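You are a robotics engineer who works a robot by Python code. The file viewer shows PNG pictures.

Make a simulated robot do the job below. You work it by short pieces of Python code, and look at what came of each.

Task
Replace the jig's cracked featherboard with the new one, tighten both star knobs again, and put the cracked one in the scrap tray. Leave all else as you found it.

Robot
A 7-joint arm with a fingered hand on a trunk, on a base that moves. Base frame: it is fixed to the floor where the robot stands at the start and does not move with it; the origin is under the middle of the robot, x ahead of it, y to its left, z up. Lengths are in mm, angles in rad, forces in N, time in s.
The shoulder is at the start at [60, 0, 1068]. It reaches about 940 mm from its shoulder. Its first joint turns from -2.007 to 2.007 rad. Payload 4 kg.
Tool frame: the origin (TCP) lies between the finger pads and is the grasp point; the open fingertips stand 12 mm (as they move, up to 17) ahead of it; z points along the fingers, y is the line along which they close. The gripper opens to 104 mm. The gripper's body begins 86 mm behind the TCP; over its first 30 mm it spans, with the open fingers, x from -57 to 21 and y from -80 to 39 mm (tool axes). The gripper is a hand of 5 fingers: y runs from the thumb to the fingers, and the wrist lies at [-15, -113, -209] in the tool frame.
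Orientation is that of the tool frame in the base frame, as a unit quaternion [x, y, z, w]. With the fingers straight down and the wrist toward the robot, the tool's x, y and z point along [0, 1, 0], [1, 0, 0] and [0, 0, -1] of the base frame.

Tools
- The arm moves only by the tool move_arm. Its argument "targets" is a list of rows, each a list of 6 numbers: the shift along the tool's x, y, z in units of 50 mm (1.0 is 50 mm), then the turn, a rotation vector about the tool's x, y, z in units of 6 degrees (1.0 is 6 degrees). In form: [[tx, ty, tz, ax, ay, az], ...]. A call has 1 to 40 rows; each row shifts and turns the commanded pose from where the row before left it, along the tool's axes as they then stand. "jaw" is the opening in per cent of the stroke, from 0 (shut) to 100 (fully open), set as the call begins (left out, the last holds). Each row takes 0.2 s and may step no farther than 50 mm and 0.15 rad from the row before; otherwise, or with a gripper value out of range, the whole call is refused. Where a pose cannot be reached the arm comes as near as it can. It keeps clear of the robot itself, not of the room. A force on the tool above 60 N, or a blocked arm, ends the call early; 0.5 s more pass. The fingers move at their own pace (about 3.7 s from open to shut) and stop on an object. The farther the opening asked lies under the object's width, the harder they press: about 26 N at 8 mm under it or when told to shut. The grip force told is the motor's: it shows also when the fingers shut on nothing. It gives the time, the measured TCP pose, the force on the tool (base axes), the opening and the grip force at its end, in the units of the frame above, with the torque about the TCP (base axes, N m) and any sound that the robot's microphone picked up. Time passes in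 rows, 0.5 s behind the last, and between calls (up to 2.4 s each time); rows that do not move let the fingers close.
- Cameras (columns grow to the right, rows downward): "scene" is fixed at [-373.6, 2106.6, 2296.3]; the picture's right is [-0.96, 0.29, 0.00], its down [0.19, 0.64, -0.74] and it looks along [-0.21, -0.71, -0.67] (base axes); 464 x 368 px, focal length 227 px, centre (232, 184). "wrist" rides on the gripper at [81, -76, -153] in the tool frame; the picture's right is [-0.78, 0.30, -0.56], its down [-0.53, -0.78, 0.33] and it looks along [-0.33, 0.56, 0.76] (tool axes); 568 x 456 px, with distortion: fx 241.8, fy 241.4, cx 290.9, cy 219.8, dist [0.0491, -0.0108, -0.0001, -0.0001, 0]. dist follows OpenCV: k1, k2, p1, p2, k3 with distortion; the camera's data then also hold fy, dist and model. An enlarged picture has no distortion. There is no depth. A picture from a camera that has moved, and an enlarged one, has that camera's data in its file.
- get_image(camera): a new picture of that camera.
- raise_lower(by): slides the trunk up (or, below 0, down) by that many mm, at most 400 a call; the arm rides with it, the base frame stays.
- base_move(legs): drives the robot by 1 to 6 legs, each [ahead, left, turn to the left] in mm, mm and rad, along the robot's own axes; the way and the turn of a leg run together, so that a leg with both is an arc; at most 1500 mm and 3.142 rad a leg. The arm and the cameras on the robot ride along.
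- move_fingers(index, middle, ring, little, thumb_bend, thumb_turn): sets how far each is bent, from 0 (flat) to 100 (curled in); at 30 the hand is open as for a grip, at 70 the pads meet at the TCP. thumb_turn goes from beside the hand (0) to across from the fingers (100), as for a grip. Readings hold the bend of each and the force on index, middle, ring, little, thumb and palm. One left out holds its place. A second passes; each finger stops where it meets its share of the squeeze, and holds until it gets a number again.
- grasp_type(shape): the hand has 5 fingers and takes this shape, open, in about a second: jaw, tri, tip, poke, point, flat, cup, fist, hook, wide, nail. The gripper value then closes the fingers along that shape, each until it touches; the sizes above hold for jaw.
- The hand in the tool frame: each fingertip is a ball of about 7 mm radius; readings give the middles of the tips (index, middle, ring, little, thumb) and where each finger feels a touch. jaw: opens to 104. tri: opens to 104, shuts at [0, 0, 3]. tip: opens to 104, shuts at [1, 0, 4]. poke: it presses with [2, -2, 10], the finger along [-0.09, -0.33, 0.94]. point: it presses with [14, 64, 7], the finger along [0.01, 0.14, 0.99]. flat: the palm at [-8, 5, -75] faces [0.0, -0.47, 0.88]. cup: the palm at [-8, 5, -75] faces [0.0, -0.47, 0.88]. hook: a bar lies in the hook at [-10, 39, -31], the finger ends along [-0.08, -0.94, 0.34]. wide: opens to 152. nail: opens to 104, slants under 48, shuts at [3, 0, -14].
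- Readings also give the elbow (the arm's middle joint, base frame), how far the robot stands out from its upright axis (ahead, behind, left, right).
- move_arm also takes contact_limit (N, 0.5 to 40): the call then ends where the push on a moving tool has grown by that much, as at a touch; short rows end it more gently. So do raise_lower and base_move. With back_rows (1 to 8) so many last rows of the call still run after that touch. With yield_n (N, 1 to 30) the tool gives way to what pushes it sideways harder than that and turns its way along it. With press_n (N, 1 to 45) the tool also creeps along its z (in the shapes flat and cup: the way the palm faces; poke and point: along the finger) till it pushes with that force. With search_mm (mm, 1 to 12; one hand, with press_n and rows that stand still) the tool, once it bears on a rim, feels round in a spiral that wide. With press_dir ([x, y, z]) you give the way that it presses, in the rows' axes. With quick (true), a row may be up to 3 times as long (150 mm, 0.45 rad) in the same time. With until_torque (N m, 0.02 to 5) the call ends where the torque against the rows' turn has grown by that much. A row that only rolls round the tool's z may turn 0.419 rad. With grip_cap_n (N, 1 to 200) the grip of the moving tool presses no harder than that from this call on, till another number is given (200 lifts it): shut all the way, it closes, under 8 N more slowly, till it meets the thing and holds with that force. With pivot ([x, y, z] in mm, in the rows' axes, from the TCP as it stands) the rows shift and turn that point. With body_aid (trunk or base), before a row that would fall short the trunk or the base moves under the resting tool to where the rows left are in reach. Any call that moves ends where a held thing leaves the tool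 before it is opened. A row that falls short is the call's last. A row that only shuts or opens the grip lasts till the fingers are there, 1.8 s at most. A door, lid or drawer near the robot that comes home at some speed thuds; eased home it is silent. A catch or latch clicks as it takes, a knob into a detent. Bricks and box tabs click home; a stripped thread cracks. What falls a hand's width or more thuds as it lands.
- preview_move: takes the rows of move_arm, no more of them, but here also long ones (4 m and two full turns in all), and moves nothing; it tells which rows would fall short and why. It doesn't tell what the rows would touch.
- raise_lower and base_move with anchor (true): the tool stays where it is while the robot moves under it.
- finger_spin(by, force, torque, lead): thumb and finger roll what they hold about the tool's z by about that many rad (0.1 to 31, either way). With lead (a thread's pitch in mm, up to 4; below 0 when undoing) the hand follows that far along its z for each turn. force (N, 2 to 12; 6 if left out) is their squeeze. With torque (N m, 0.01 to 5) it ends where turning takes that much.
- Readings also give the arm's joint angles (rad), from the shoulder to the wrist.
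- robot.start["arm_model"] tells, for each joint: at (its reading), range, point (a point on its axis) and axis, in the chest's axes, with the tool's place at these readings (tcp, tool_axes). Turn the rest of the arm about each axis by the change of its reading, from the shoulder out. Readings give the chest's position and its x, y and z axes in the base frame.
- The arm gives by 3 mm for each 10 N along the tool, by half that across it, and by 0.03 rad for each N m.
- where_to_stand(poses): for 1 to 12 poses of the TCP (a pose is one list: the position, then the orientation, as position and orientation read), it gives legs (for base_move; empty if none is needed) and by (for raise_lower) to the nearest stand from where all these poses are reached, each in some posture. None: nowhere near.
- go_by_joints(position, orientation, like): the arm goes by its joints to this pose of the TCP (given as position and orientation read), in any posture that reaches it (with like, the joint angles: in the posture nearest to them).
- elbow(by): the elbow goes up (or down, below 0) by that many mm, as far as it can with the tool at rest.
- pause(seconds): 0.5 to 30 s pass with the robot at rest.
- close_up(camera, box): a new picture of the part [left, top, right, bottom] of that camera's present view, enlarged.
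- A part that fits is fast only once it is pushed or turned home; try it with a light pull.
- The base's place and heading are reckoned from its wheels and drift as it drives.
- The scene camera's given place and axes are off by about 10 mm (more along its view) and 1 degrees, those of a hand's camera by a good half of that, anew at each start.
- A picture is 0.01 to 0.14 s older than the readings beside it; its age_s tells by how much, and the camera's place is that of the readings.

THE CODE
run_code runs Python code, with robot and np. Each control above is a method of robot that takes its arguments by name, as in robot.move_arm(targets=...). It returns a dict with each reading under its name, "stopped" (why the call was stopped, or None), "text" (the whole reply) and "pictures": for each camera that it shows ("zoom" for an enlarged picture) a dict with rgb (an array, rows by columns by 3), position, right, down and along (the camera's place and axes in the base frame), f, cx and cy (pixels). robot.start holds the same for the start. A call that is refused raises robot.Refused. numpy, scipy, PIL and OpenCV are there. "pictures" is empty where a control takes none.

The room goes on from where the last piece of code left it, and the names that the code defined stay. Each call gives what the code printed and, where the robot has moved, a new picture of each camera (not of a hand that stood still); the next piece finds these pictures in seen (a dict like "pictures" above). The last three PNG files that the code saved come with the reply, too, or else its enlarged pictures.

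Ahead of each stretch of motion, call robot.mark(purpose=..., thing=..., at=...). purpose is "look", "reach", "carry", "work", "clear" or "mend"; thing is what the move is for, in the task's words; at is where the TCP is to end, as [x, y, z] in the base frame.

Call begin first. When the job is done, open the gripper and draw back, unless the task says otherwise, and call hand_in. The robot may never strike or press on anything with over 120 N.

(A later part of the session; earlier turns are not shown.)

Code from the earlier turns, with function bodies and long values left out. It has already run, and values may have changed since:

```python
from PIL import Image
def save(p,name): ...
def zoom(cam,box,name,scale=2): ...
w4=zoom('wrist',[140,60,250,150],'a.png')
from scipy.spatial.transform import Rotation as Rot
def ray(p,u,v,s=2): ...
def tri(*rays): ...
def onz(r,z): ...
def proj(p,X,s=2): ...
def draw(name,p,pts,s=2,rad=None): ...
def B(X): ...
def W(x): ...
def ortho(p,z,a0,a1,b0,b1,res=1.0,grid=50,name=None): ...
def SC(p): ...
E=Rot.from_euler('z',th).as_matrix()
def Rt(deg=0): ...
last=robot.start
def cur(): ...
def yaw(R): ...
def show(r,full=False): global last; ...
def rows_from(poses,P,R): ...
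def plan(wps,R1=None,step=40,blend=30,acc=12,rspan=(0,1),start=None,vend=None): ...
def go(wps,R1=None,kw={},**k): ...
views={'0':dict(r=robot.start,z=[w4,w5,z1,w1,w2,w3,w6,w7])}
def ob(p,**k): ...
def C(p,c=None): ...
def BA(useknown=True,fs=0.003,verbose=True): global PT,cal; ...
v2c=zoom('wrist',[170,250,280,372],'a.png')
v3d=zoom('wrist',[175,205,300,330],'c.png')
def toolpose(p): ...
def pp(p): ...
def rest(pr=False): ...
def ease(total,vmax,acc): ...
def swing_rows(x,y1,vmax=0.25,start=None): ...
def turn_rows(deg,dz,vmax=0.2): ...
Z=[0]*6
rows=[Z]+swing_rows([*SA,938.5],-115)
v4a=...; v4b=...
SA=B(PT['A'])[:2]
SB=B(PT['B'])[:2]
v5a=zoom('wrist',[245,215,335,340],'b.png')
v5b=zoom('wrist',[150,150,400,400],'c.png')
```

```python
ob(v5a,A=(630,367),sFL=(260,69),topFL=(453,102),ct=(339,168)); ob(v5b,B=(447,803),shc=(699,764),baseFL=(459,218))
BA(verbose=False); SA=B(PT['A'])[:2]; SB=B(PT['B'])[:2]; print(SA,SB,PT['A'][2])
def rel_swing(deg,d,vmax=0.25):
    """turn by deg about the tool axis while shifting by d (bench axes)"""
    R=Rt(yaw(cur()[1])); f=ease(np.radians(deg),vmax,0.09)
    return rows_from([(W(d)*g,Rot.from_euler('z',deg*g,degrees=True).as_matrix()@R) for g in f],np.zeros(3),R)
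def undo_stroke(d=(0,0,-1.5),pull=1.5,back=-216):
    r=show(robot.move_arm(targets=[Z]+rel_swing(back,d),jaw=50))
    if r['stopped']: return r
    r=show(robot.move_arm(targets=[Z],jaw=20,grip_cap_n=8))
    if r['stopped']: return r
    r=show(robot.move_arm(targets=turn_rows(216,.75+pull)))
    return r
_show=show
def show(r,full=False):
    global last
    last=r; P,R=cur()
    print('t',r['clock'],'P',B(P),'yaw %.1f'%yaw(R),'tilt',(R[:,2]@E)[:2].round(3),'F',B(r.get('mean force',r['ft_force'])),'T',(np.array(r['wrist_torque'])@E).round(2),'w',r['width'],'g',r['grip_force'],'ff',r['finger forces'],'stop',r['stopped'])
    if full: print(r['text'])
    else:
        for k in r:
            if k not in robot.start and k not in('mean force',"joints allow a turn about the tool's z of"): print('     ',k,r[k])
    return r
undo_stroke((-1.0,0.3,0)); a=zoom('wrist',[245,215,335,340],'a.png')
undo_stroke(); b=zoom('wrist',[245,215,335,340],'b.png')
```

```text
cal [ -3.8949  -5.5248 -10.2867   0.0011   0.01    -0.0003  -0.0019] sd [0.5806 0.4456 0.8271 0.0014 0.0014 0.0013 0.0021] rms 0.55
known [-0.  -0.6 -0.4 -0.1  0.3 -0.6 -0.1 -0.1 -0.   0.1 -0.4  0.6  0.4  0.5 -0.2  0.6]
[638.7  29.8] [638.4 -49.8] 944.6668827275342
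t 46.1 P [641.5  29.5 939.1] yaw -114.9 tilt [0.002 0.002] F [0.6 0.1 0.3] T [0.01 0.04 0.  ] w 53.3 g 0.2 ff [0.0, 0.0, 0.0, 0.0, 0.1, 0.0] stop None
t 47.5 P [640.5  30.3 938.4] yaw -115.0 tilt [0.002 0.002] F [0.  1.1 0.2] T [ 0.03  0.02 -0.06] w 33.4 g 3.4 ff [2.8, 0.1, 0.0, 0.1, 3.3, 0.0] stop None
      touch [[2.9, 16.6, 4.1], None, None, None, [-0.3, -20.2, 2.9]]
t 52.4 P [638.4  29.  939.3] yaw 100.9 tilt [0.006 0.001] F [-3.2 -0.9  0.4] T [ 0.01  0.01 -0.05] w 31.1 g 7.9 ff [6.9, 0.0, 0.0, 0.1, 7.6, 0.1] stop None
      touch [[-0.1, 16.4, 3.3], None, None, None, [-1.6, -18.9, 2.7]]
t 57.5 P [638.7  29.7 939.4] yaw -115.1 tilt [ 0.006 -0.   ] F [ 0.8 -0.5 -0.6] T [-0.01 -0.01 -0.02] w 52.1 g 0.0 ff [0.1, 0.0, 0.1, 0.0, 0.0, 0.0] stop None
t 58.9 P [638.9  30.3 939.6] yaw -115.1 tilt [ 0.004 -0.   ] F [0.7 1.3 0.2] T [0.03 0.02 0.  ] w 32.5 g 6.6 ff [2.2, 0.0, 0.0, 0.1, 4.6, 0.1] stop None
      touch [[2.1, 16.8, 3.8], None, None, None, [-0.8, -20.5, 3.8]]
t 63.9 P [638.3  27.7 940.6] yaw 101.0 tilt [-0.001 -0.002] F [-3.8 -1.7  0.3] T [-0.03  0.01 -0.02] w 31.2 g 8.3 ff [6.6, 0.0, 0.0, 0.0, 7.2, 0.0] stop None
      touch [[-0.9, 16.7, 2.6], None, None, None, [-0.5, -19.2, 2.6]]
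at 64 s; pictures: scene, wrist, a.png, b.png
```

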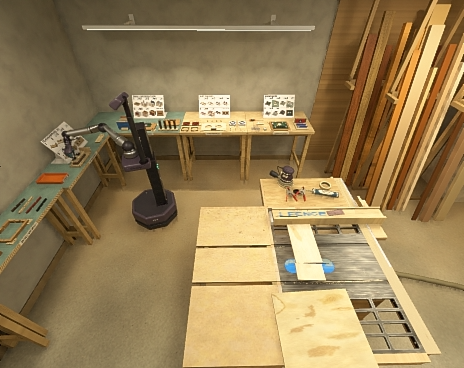

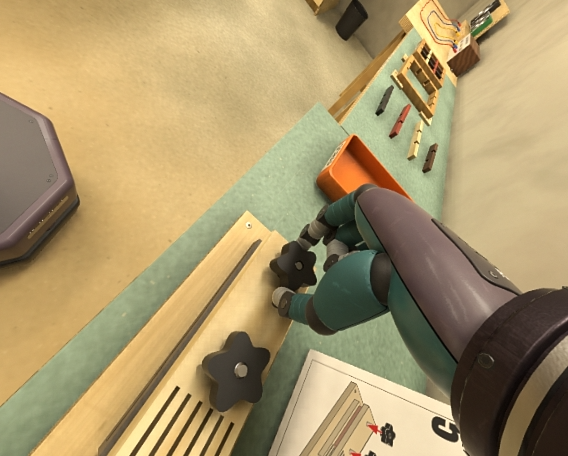

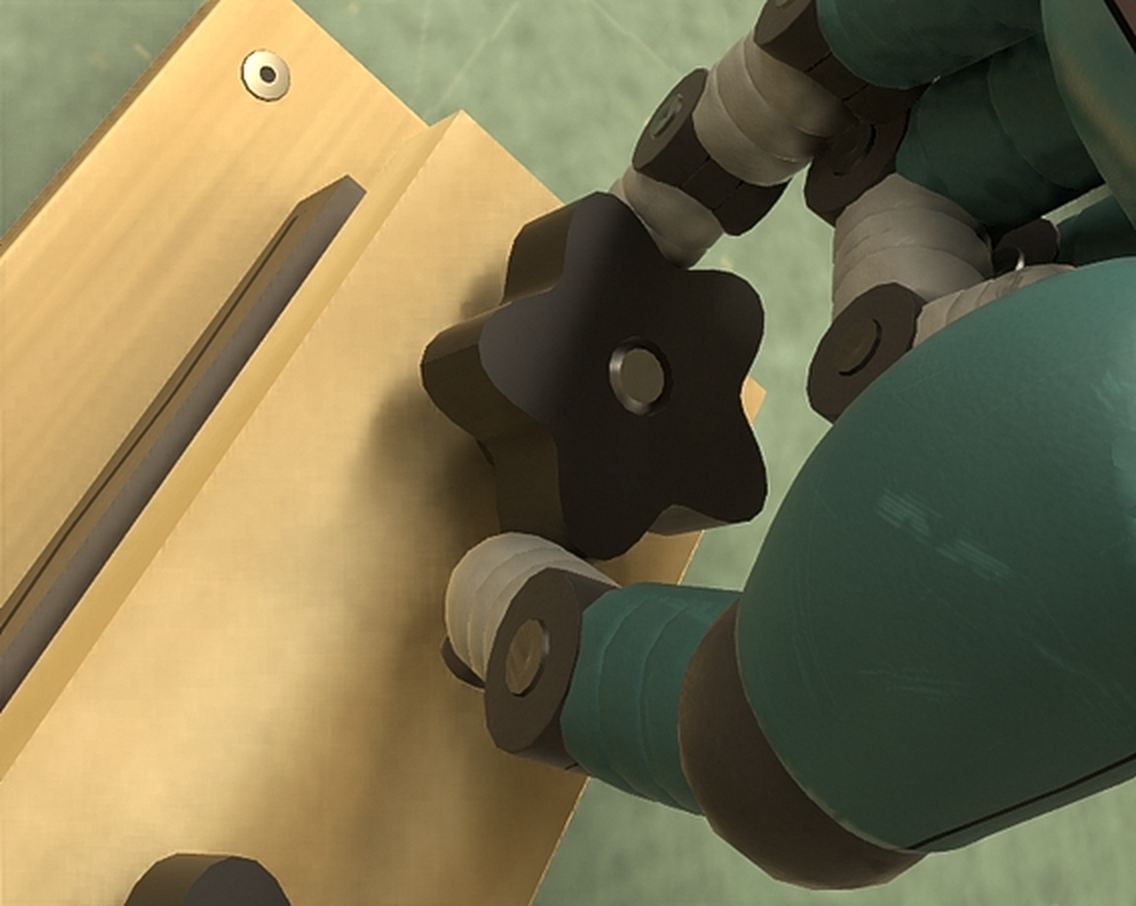

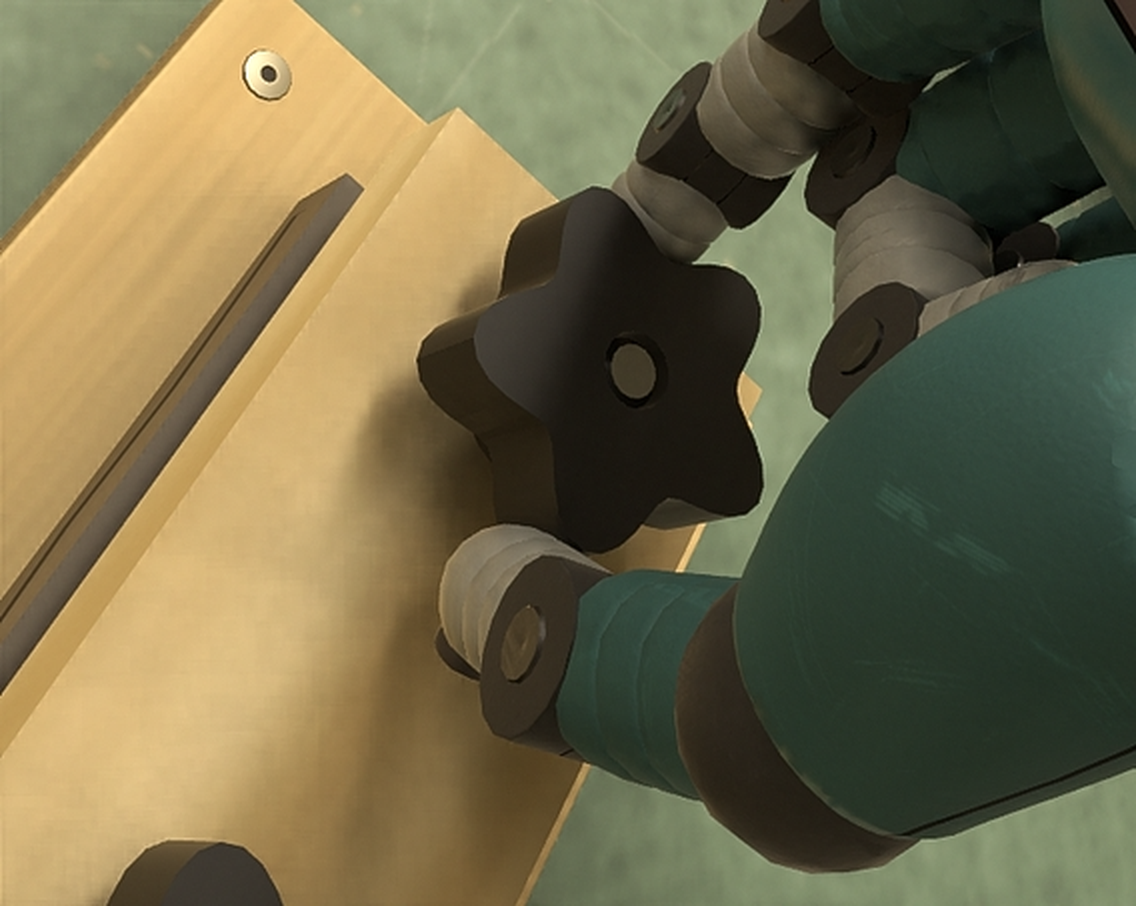

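```python
def undo_stroke(d=(0,0,-3.5),pull=3.5,back=-216):
    r=show(robot.move_arm(targets=[Z]+rel_swing(back,d),jaw=50))
    if r['stopped']: return r
    rows=turn_rows(216,.75)
    for k in (-4,-3,-2,-1): rows[k][2]-=pull/4/50
    r=robot.move_arm(targets=[Z],jaw=20,grip_cap_n=8)
    r=show(robot.move_arm(targets=rows))
    return r
undo_stroke((-.3,0,-1)); a=zoom('wrist',[245,215,335,340],'a.png'); rest(True)
```

```text
t 70.0 P [640.4  30.1 938.9] yaw -115.1 tilt [ 0.002 -0.   ] F [1.  0.7 0.9] T [0.01 0.   0.01] w 52.1 g 0.0 ff [0.1, 0.0, 0.0, 0.0, 0.1, 0.0] stop None
t 76.3 P [640.2  28.1 939.5] yaw 101.0 tilt [0.01 0.  ] F [-3.7 -0.1 -4.9] T [ 0.07  0.01 -0.02] w 29.0 g 8.0 ff [9.1, 0.0, 0.0, 0.0, 7.6, 0.1] stop None
      touch [[0.0, 15.6, 3.4], None, None, None, [0.2, -18.7, 3.8]]
rest P [639.2  27.6 941.6] yaw 101.08 zaxis [ 0.012  -0.0001 -0.9999]
at 76 s; pictures: scene, wrist, a.png
```

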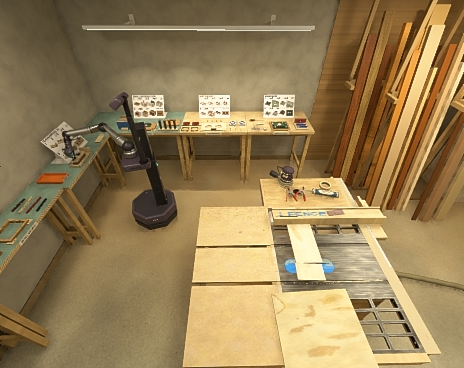

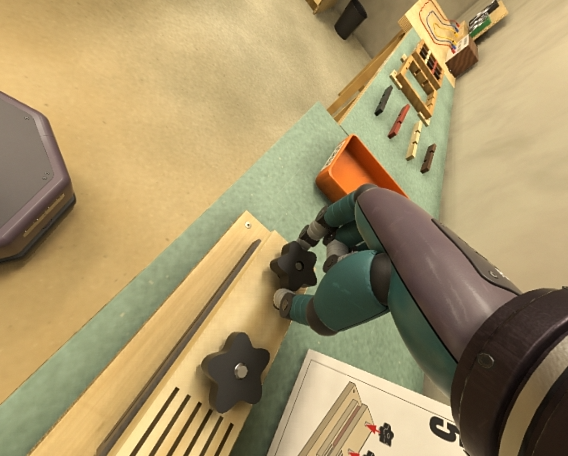

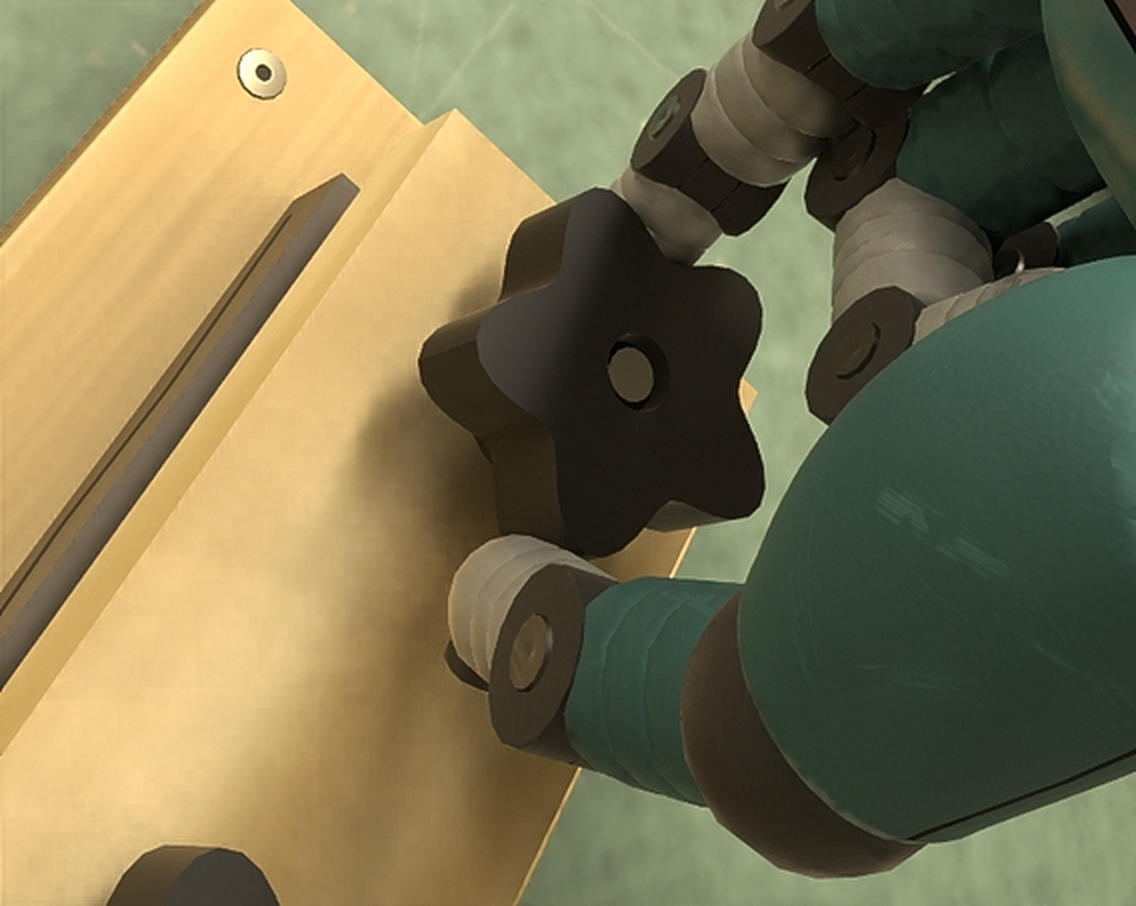

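```python
turned=1019; TOP0=942.4
def undo_loop(S,n,dz0,y0=-115):
    global turned
    d=np.array([0,0,dz0],float)
    for i in range(n):
        r=show(robot.move_arm(targets=[Z]+rel_swing(y0-yaw(cur()[1]),d),jaw=50))
        if r['stopped']: return 'stop'
        Pm=(B(rest()[0])+B(r['position']))/2
        err=np.r_[S+[.8,.3],TOP0+turned*1.25/360-4.5]-Pm
        rows=turn_rows(216,.75)
        for k in (-4,-3,-2,-1): rows[k][2]-=3.5/4/50
        robot.move_arm(targets=[Z],jaw=20,grip_cap_n=8)
        r=show(robot.move_arm(targets=rows)); turned+=216
        print('   turned',turned,'err',err.round(1))
        if r['stopped']: return 'stop'
        if r['width']<26: return 'grip'
        if r['ft_force'][2]>-2: return 'free'
        d=np.array([0,0,-3.5])+np.clip(err*[.4,.4,.7],-2,2)
    return d
print(undo_loop(SA,3,-2)); a=zoom('wrist',[245,215,335,340],'a.png'); rest(True)
```

```text
t 82.4 P [640.7  29.2 942.8] yaw -115.1 tilt [ 0.002 -0.   ] F [ 0.4  0.  -0.1] T [0.04 0.04 0.01] w 53.0 g 0.0 ff [0.0, 0.0, 0.0, 0.0, 0.1, 0.0] stop None
t 88.9 P [638.9  28.5 943.2] yaw 101.3 tilt [ 0.004 -0.001] F [-3.4  0.2 -3.1] T [ 0.01  0.05 -0.02] w 28.9 g 8.7 ff [8.1, 0.1, 0.1, 0.0, 7.4, 0.0] stop None
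      touch [[1.0, 16.3, 3.8], None, None, None, [-1.1, -19.5, 3.1]]
   turned 1235 err [-0.7  0.6 -1.5]
t 94.6 P [640.1  30.4 940.6] yaw -115.2 tilt [0.004 0.004] F [0.3 0.3 0.2] T [ 0.01  0.04 -0.01] w 52.1 g 0.1 ff [0.1, 0.0, 0.1, 0.0, 0.0, 0.1] stop None
t 100.8 P [638.9  28.5 942.8] yaw 101.0 tilt [ 0.004 -0.001] F [-3.9  1.3 -0.9] T [0.01 0.   0.  ] w 29.8 g 7.9 ff [8.4, 0.1, 0.0, 0.0, 6.3, 0.1] stop None
      touch [[-0.1, 15.9, 4.0], None, None, None, [-1.5, -19.4, 2.8]]
   turned 1451 err [-0.8 -0.3  1.3]
free
rest P [637.4  29.2 944.5] yaw 100.84 zaxis [ 0.0065 -0.0009 -1.    ]
at 101 s; pictures: scene, wrist, a.png
```

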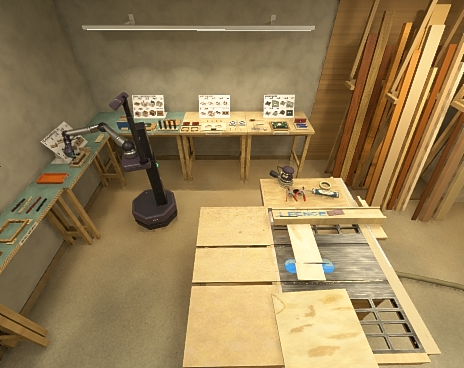

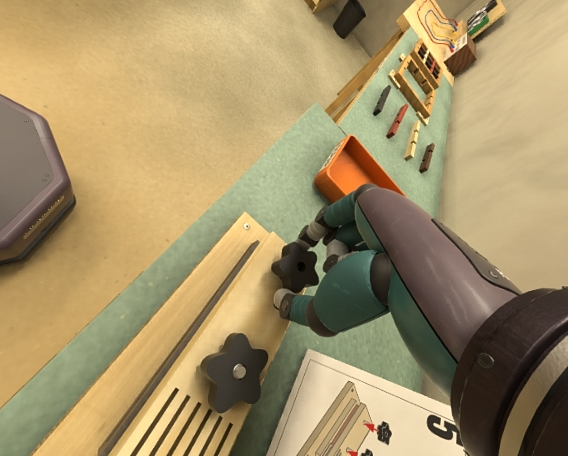

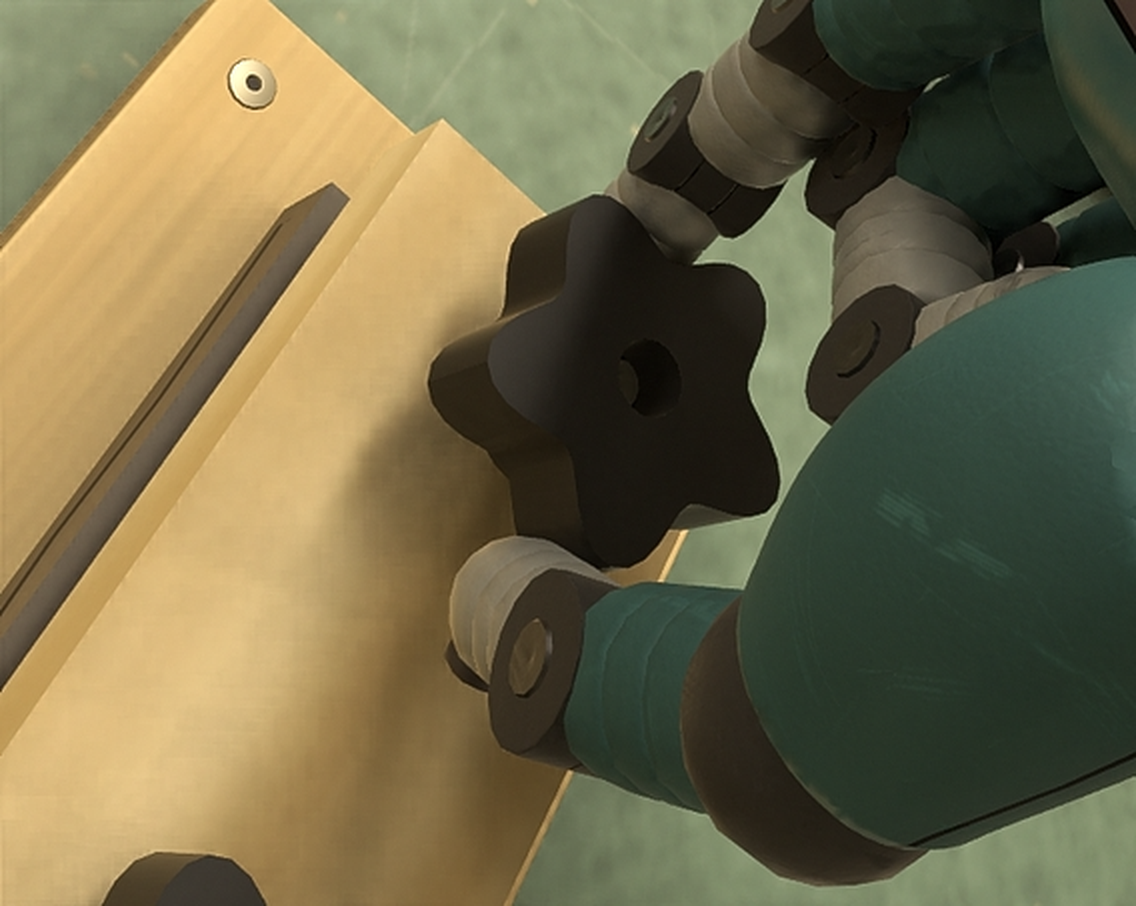

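```python
def rel(ds,R=None):
    """rows for shifts given in bench axes"""
    R=Rt(yaw(cur()[1])) if R is None else R
    return [[*map(float,R.T@W(d)/50),0,0,0] for d in ds]
KA=np.array([690,150])
robot.mark(purpose='carry',thing='star knob',at=W([*KA,878]).tolist())
show(robot.move_arm(targets=rel([(-.8,0,3),(0,0,5),(0,0,5),(0,0,5),(0,0,5),(0,0,5)]),contact_limit=6))
kA_held=zoom('wrist',[245,215,335,340],'a.png'); rest(True)
zoom('scene',[62,150,82,170],'b.png');
```

```text
t 103.2 P [636.8  30.6 971.6] yaw 100.8 tilt [-0.002  0.001] F [-0.7 -0.9 -0.9] T [0.01 0.   0.01] w 31.9 g 3.6 ff [3.3, 0.1, 0.0, 0.1, 3.0, 0.0] stop None
      touch [[0.7, 14.9, 4.2], None, None, None, [-1.6, -20.1, 3.3]]
rest P [638.3  31.4 972.1] yaw 100.75 zaxis [ 0.0004  0.0001 -1.    ]
at 103 s; pictures: scene, wrist, a.png, b.png
```

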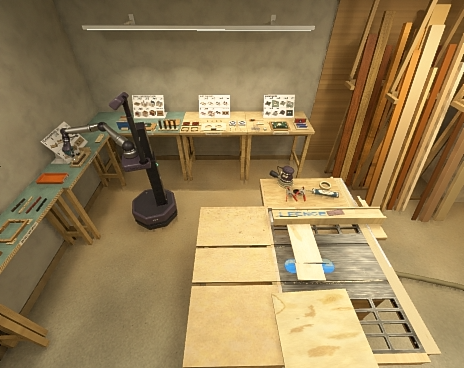

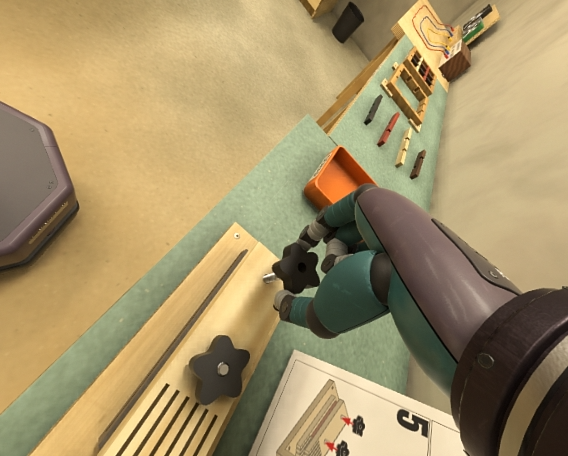

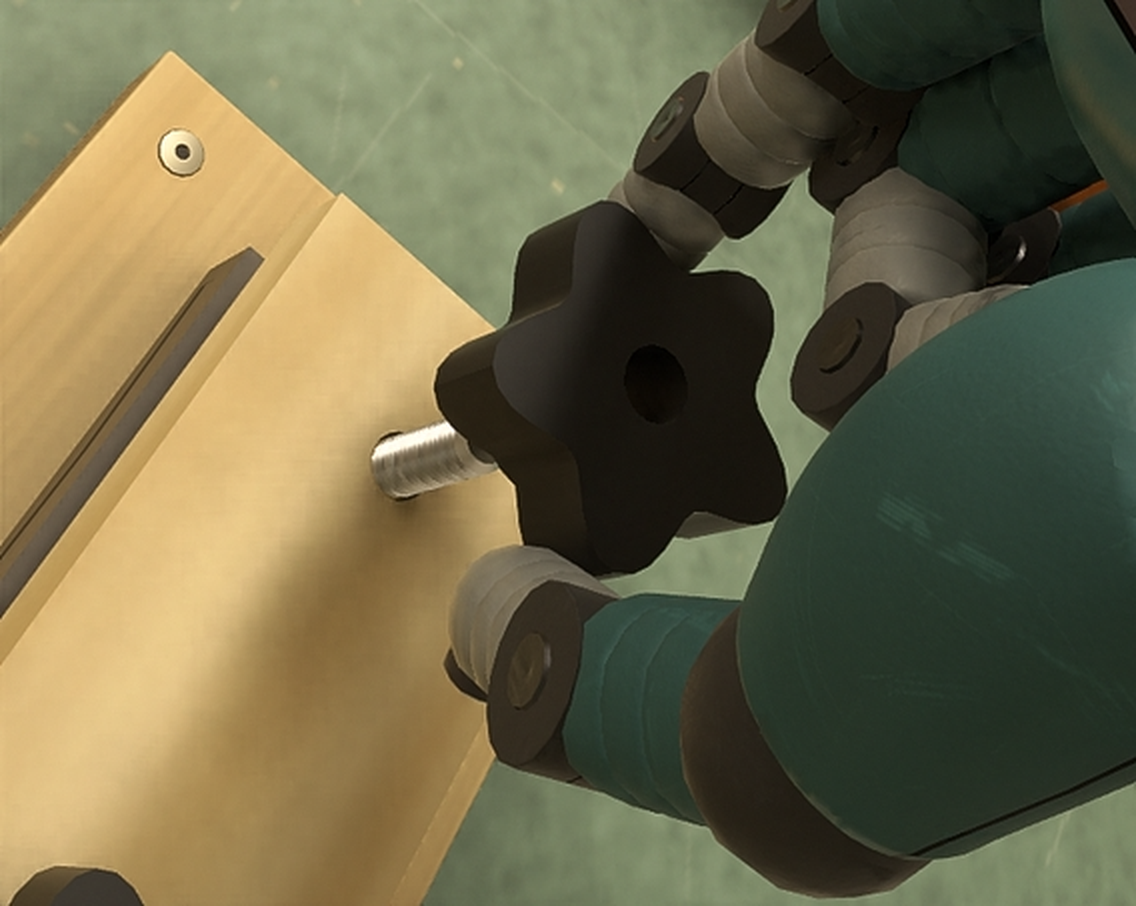

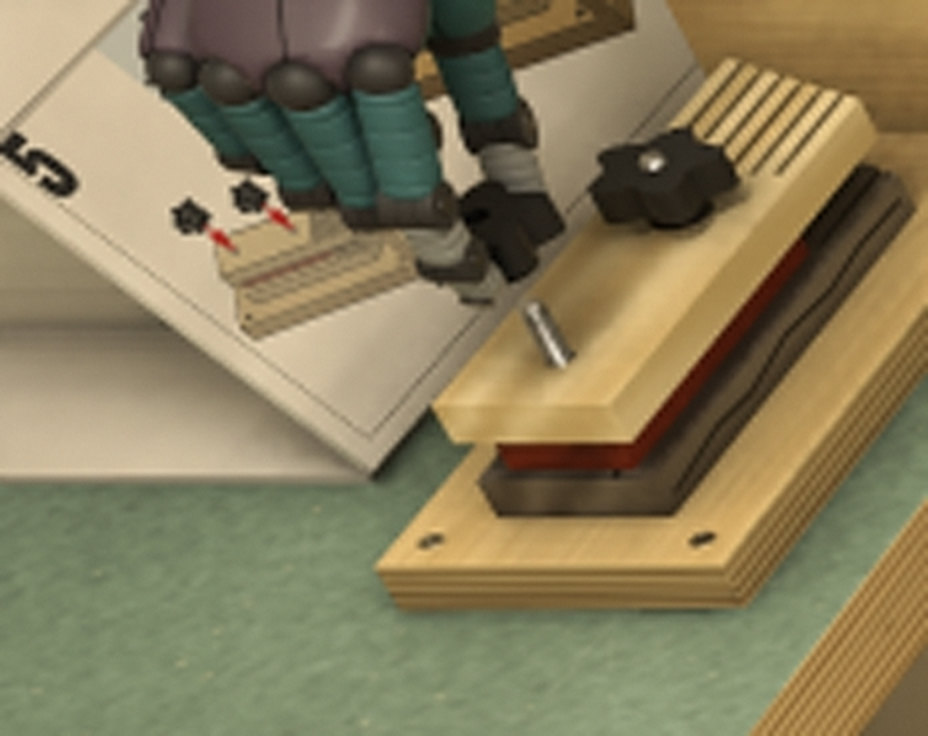

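```python
print(B(tri(ray(C(w4),48,421),ray(C(v3d),132,843),ray(C(v2c),527,853))[0]))
for n in PT: print(n,B(PT[n]))
ims=[]
for p in (views['1']['full'],seen['wrist']):
    ortho(C(p),860.4,520,960,-20,380,0.7,50,'/tmp/o.png'); ims.append(np.array(Image.open('/tmp/o.png')))
Image.fromarray(np.hstack(ims)).save('a.png')
views['6']=dict(full=seen['wrist'])
```

```text
[584.8  78.8 860.2]
A [638.7  29.8 944.7]
B [638.4 -49.8 944.7]
baseFL [584.4  79.3 877.7]
cb [611.2  54.6 878.2]
cross [800.6 -97.5 985.9]
ct [611.2  54.7 892.9]
knot [ 605.5 -130.4  878.3]
p1 [ 845.3  -26.5 1062.9]
p2 [ 841.5  -47.9 1055.9]
sBL [681.7  66.4 878.4]
sFL [596.2  66.7 878.3]
sFR [ 595.5 -144.4  878.3]
shc [736.7   2.2 872.1]
tipB [ 666.1 -140.3  922.8]
tipF [ 610.5 -115.1  922.9]
top2 [ 866.1  -98.5 1098.9]
topFL [611.   54.6 922.7]
at 103 s; pictures: o.png, a.png
```

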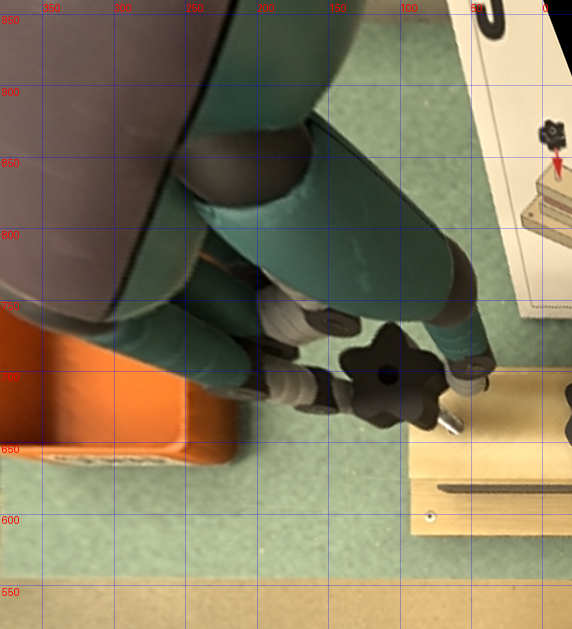

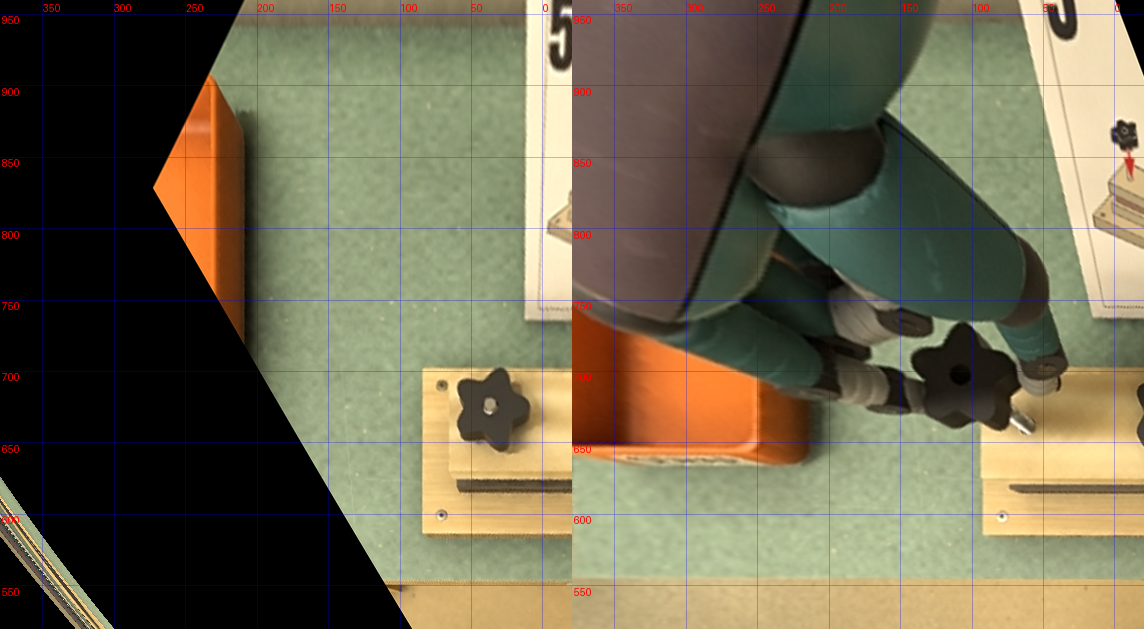

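```python
KA=np.array([597,190])
robot.mark(purpose='carry',thing='star knob',at=W([*KA,874]).tolist())
go([[*KA,985],[*KA,882]],Rt(0),step=25,acc=8,blend=70,rspan=(0,.85),start=rest(),vend=6)
a=zoom('wrist',[245,215,335,340],'a.png'); rest(True)
if last['width']>26:
    show(robot.move_arm(targets=rel([(0,0,-2.5)]*2+[(0,0,-1.2)]*6),contact_limit=2))
b=zoom('wrist',[245,215,335,340],'b.png'); rest(True)
```

```text
t 108.3 P [598.  187.6 883.1] yaw 0.1 tilt [0.003 0.   ] F [-0.5  0.7  0.2] T [-0.01 -0.05 -0.02] w 31.4 g 3.9 ff [3.2, 0.0, 0.1, 0.0, 2.7, 0.0] stop None
      touch [[0.6, 16.1, 3.8], None, None, None, [-0.6, -19.8, 3.1]]
rest P [595.8 189.4 882.6] yaw -0.02 zaxis [ 0.0023  0.0014 -1.    ]
t 110.5 P [596.9 187.8 872.2] yaw 0.1 tilt [0.004 0.002] F [0.3 0.4 1.4] T [ 0.02  0.01 -0.04] w 28.8 g 4.8 ff [4.6, 0.0, 0.0, 0.0, 3.7, 0.0] stop stopped in row 8: the force on the tool changed by as much as was asked; the commanded pose now lies on the row's line, as far along as the tool got
      touch [[0.1, 15.3, 3.7], None, None, None, [-1.3, -19.9, 3.9]]
      stopped in row 8 the force on the tool changed by as much as was asked; the commanded pose now lies on the row's line, as far along as the tool got
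rest P [598.8 189.2 874.5] yaw 0.04 zaxis [ 0.0027  0.0021 -1.    ]
at 111 s; pictures: scene, wrist, a.png, b.png
```

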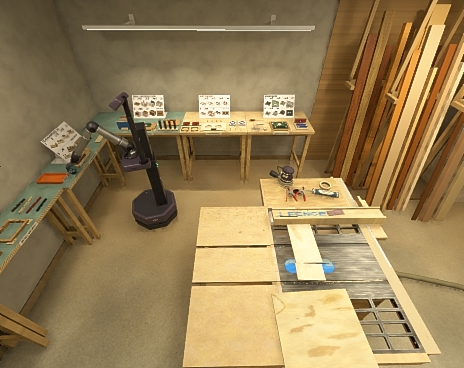

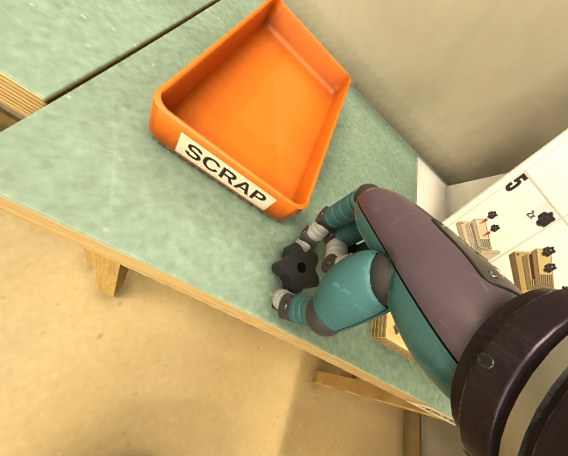

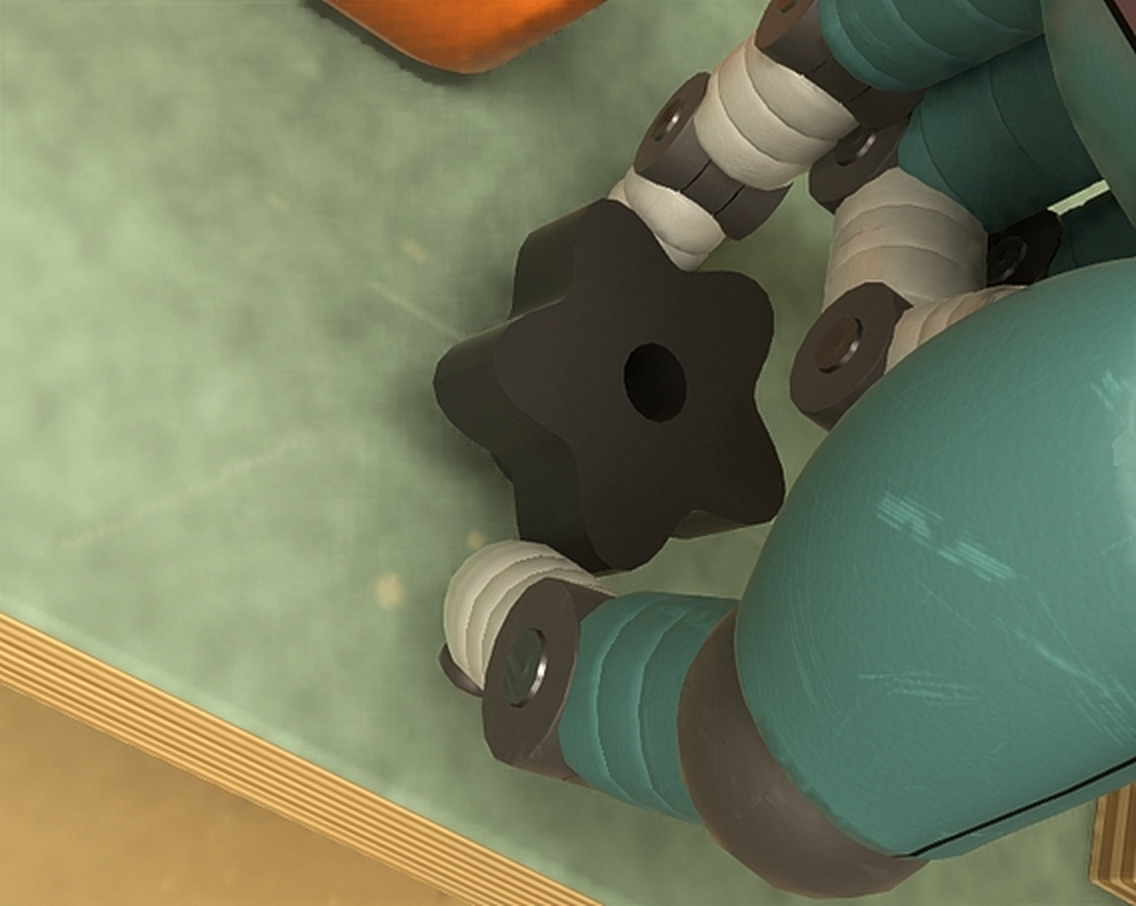

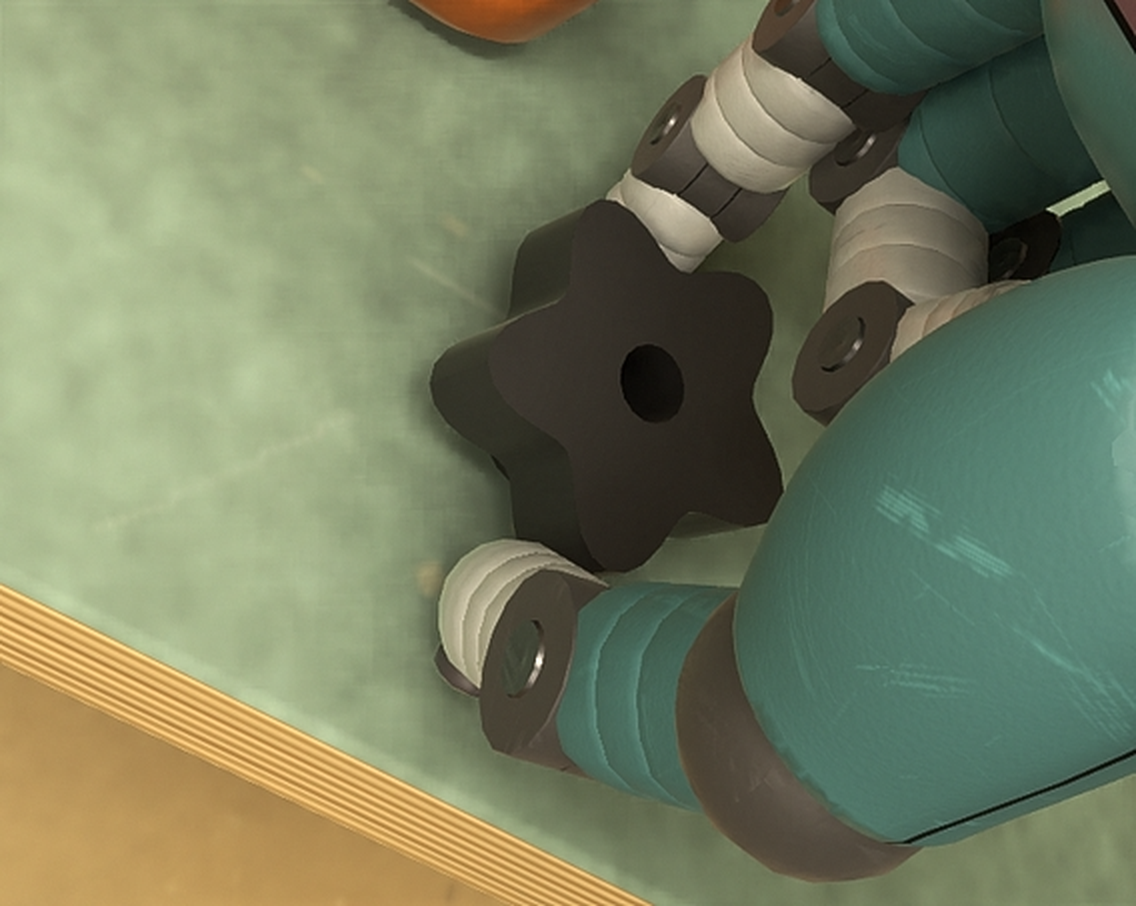

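```python
views['7']=dict(full=seen['wrist'],z=[zoom('wrist',[135,0,365,225],'/tmp/tray.png')]); kA_down=b
robot.mark(purpose='clear',thing='star knob',at=W([*KA,900]).tolist())
show(robot.move_arm(targets=[Z],jaw=50))
kA_rel=zoom('wrist',[245,215,335,340],'a.png')
robot.mark(purpose='reach',thing='star knob',at=W([*SB,938]).tolist())
go([[*KA,985],[*(SB+[.6,.3]),985],[*(SB+[.6,.3]),955]],Rt(-126),step=35,acc=10,blend=[60,28],rspan=(.1,.93),start=(W([597.3,189,873.4]),Rt(0)))
v8a=zoom('wrist',[215,215,335,340],'b.png'); rest(True)
zoom('scene',[48,150,88,182],'c.png');
```

```text
t 112.2 P [596.7 187.8 871.9] yaw 0.1 tilt [0.003 0.   ] F [0.  0.1 0.6] T [0.01 0.01 0.  ] w 53.0 g 0.0 ff [0.0, 0.0, 0.0, 0.0, 0.0, 0.0] stop None
t 117.4 P [641.  -50.8 953. ] yaw -125.7 tilt [-0.    -0.002] F [ 0.4 -0.6 -1. ] T [ 0.01 -0.02 -0.02] w 52.4 g 0.1 ff [0.1, 0.0, 0.0, 0.0, 0.0, 0.1] stop None
rest P [639.7 -50.4 954.3] yaw -125.71 zaxis [ 0.0009 -0.0018 -1.    ]
at 117 s; pictures: scene, wrist, a.png, b.png, c.png
```

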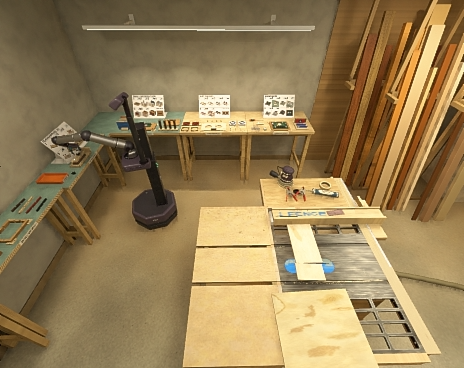

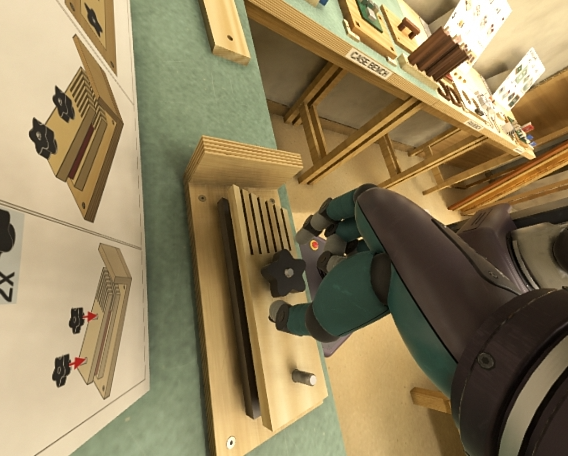

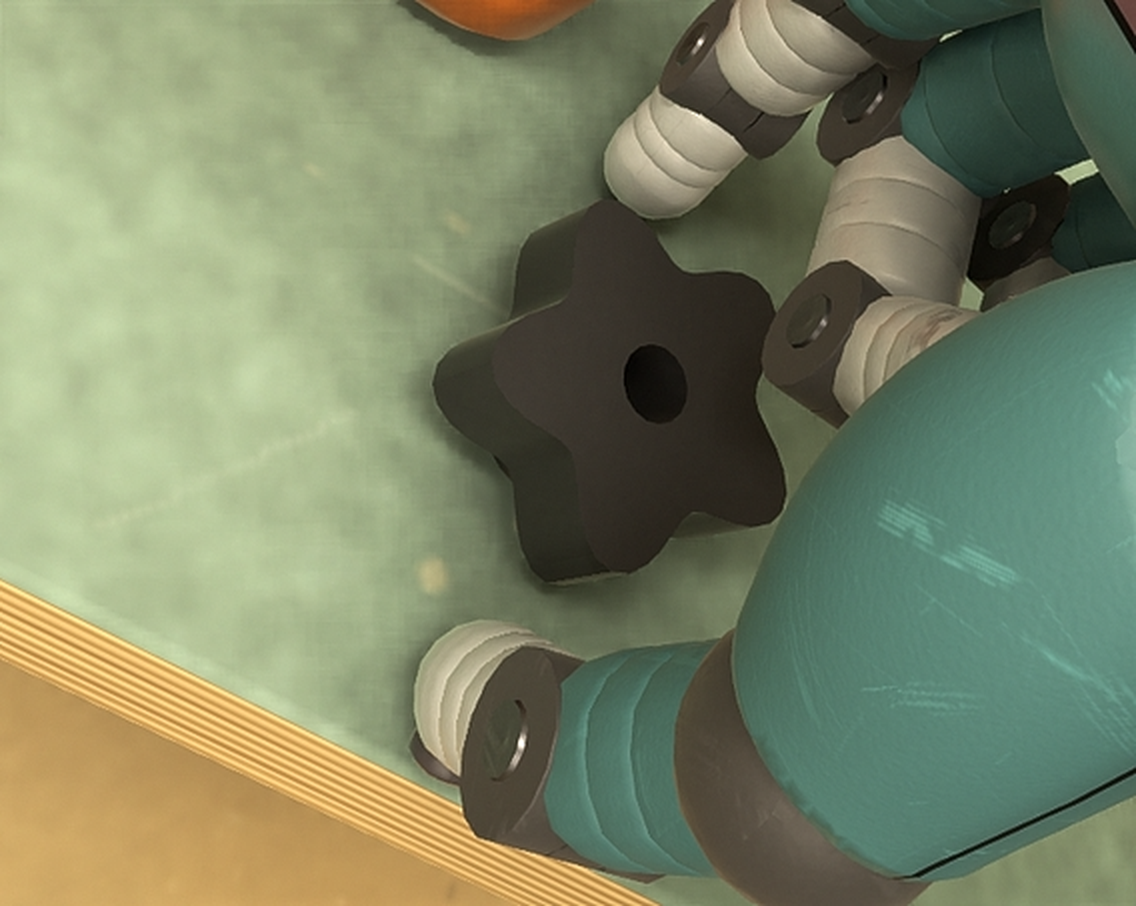

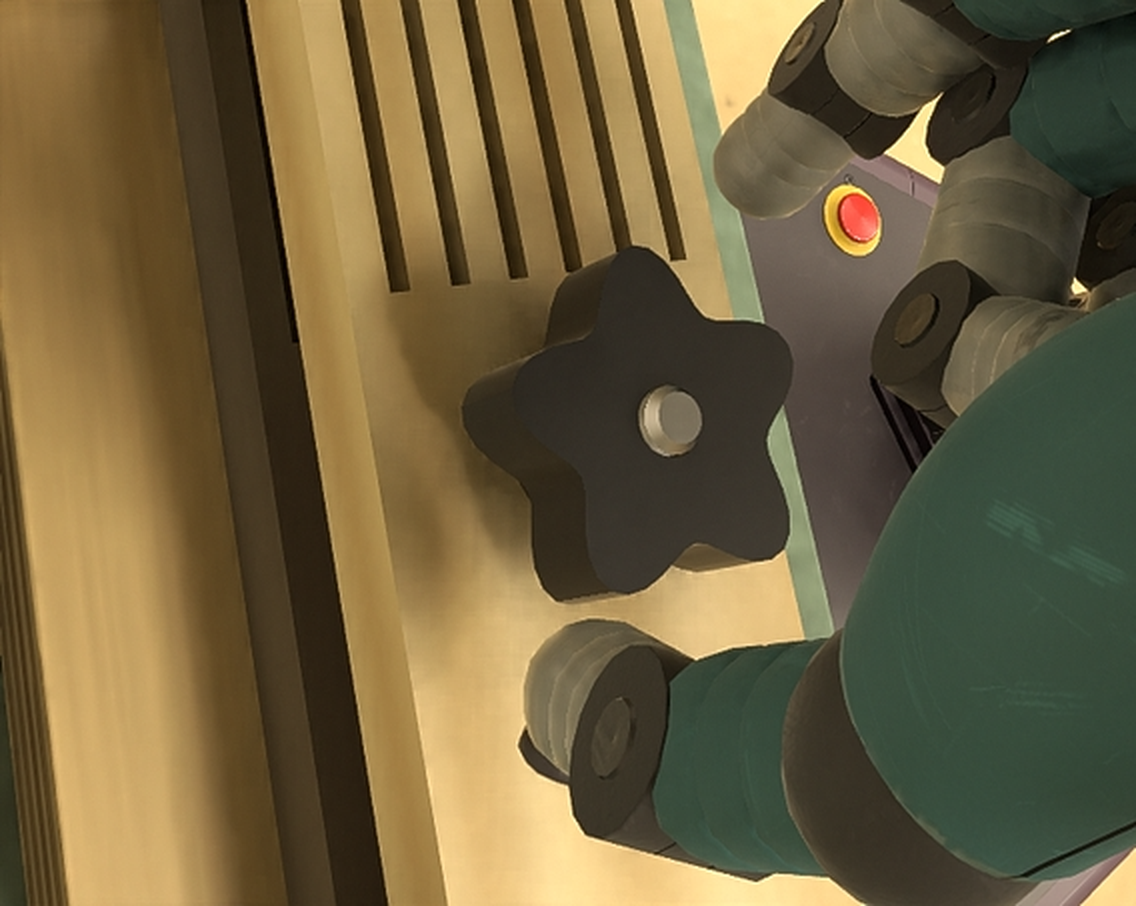

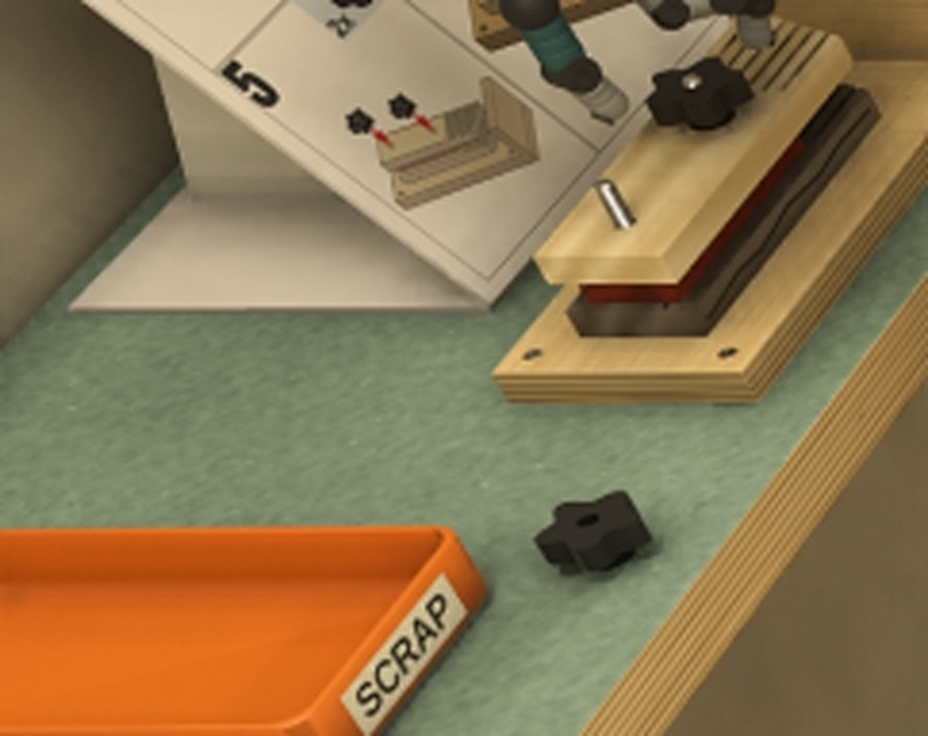

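```python
views['8']=dict(full=seen['wrist'],z=[v8a,zoom('wrist',[190,0,270,70],'/tmp/n.png')])
Bs=B(onz(ray(C(v8a),679,416),944.7)); Pn=B(toolpose(v8a)[0]); print(Bs,Pn)
d=np.r_[(Bs-Pn)[:2]+[.5,0],938.3-954.2]; print(d)
show(robot.move_arm(targets=rel([d*.3,d*.45,d*.25])))
robot.mark(purpose='work',thing='star knob',at=W([*SB,944]).tolist())
show(robot.move_arm(targets=[Z],jaw=20,grip_cap_n=10))
a=zoom('wrist',[245,215,335,340],'a.png')
for i in range(3):
    show(robot.move_arm(targets=[[0,0,0,0,0,-.5]]*2))
b=zoom('wrist',[245,215,335,340],'b.png')
```

```text
[637.4 -50.  944.7] [639.7 -50.4 954.3]
[ -1.8   0.4 -15.9]
t 118.5 P [638.8 -49.7 937.6] yaw -125.7 tilt [-0.    -0.002] F [ 0.3  0.3 -0.3] T [-0.02  0.   -0.04] w 52.4 g 0.1 ff [0.1, 0.0, 0.0, 0.1, 0.0, 0.0] stop None
t 119.9 P [637.9 -48.6 938.3] yaw -125.9 tilt [0. 0.] F [ 1.3  1.6 -0. ] T [-0.02 -0.01  0.03] w 31.9 g 10.3 ff [6.6, 0.1, 0.0, 0.0, 8.9, 0.0] stop None
      touch [[-0.3, 15.2, 3.1], None, None, None, [0.9, -20.9, 3.1]]
t 120.8 P [637.5 -48.4 938.4] yaw -119.8 tilt [0. 0.] F [ 1.9  3.5 -0.3] T [ 0.02  0.01 -0.05] w 31.2 g 10.5 ff [6.9, 0.0, 0.0, 0.0, 9.2, 0.0] stop None
      touch [[0.3, 15.5, 3.1], None, None, None, [2.6, -20.8, 3.1]]
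t 121.8 P [637.6 -48.5 938.4] yaw -114.1 tilt [-0.004  0.002] F [1.1 2.8 0.2] T [-0.04 -0.01 -0.08] w 31.3 g 10.2 ff [7.1, 0.1, 0.0, 0.0, 8.9, 0.0] stop None
      touch [[0.7, 14.9, 2.9], None, None, None, [1.5, -20.8, 3.0]]
t 122.8 P [638.2 -48.4 938.1] yaw -108.1 tilt [ 0.002 -0.   ] F [0.2 1.3 0.2] T [-0.02  0.02 -0.04] w 31.6 g 10.1 ff [8.1, 0.1, 0.0, 0.0, 8.7, 0.0] stop None
      touch [[-0.2, 15.6, 3.1], None, None, None, [1.7, -19.5, 2.9]]
at 123 s; pictures: scene, wrist, n.png, a.png, b.png
```

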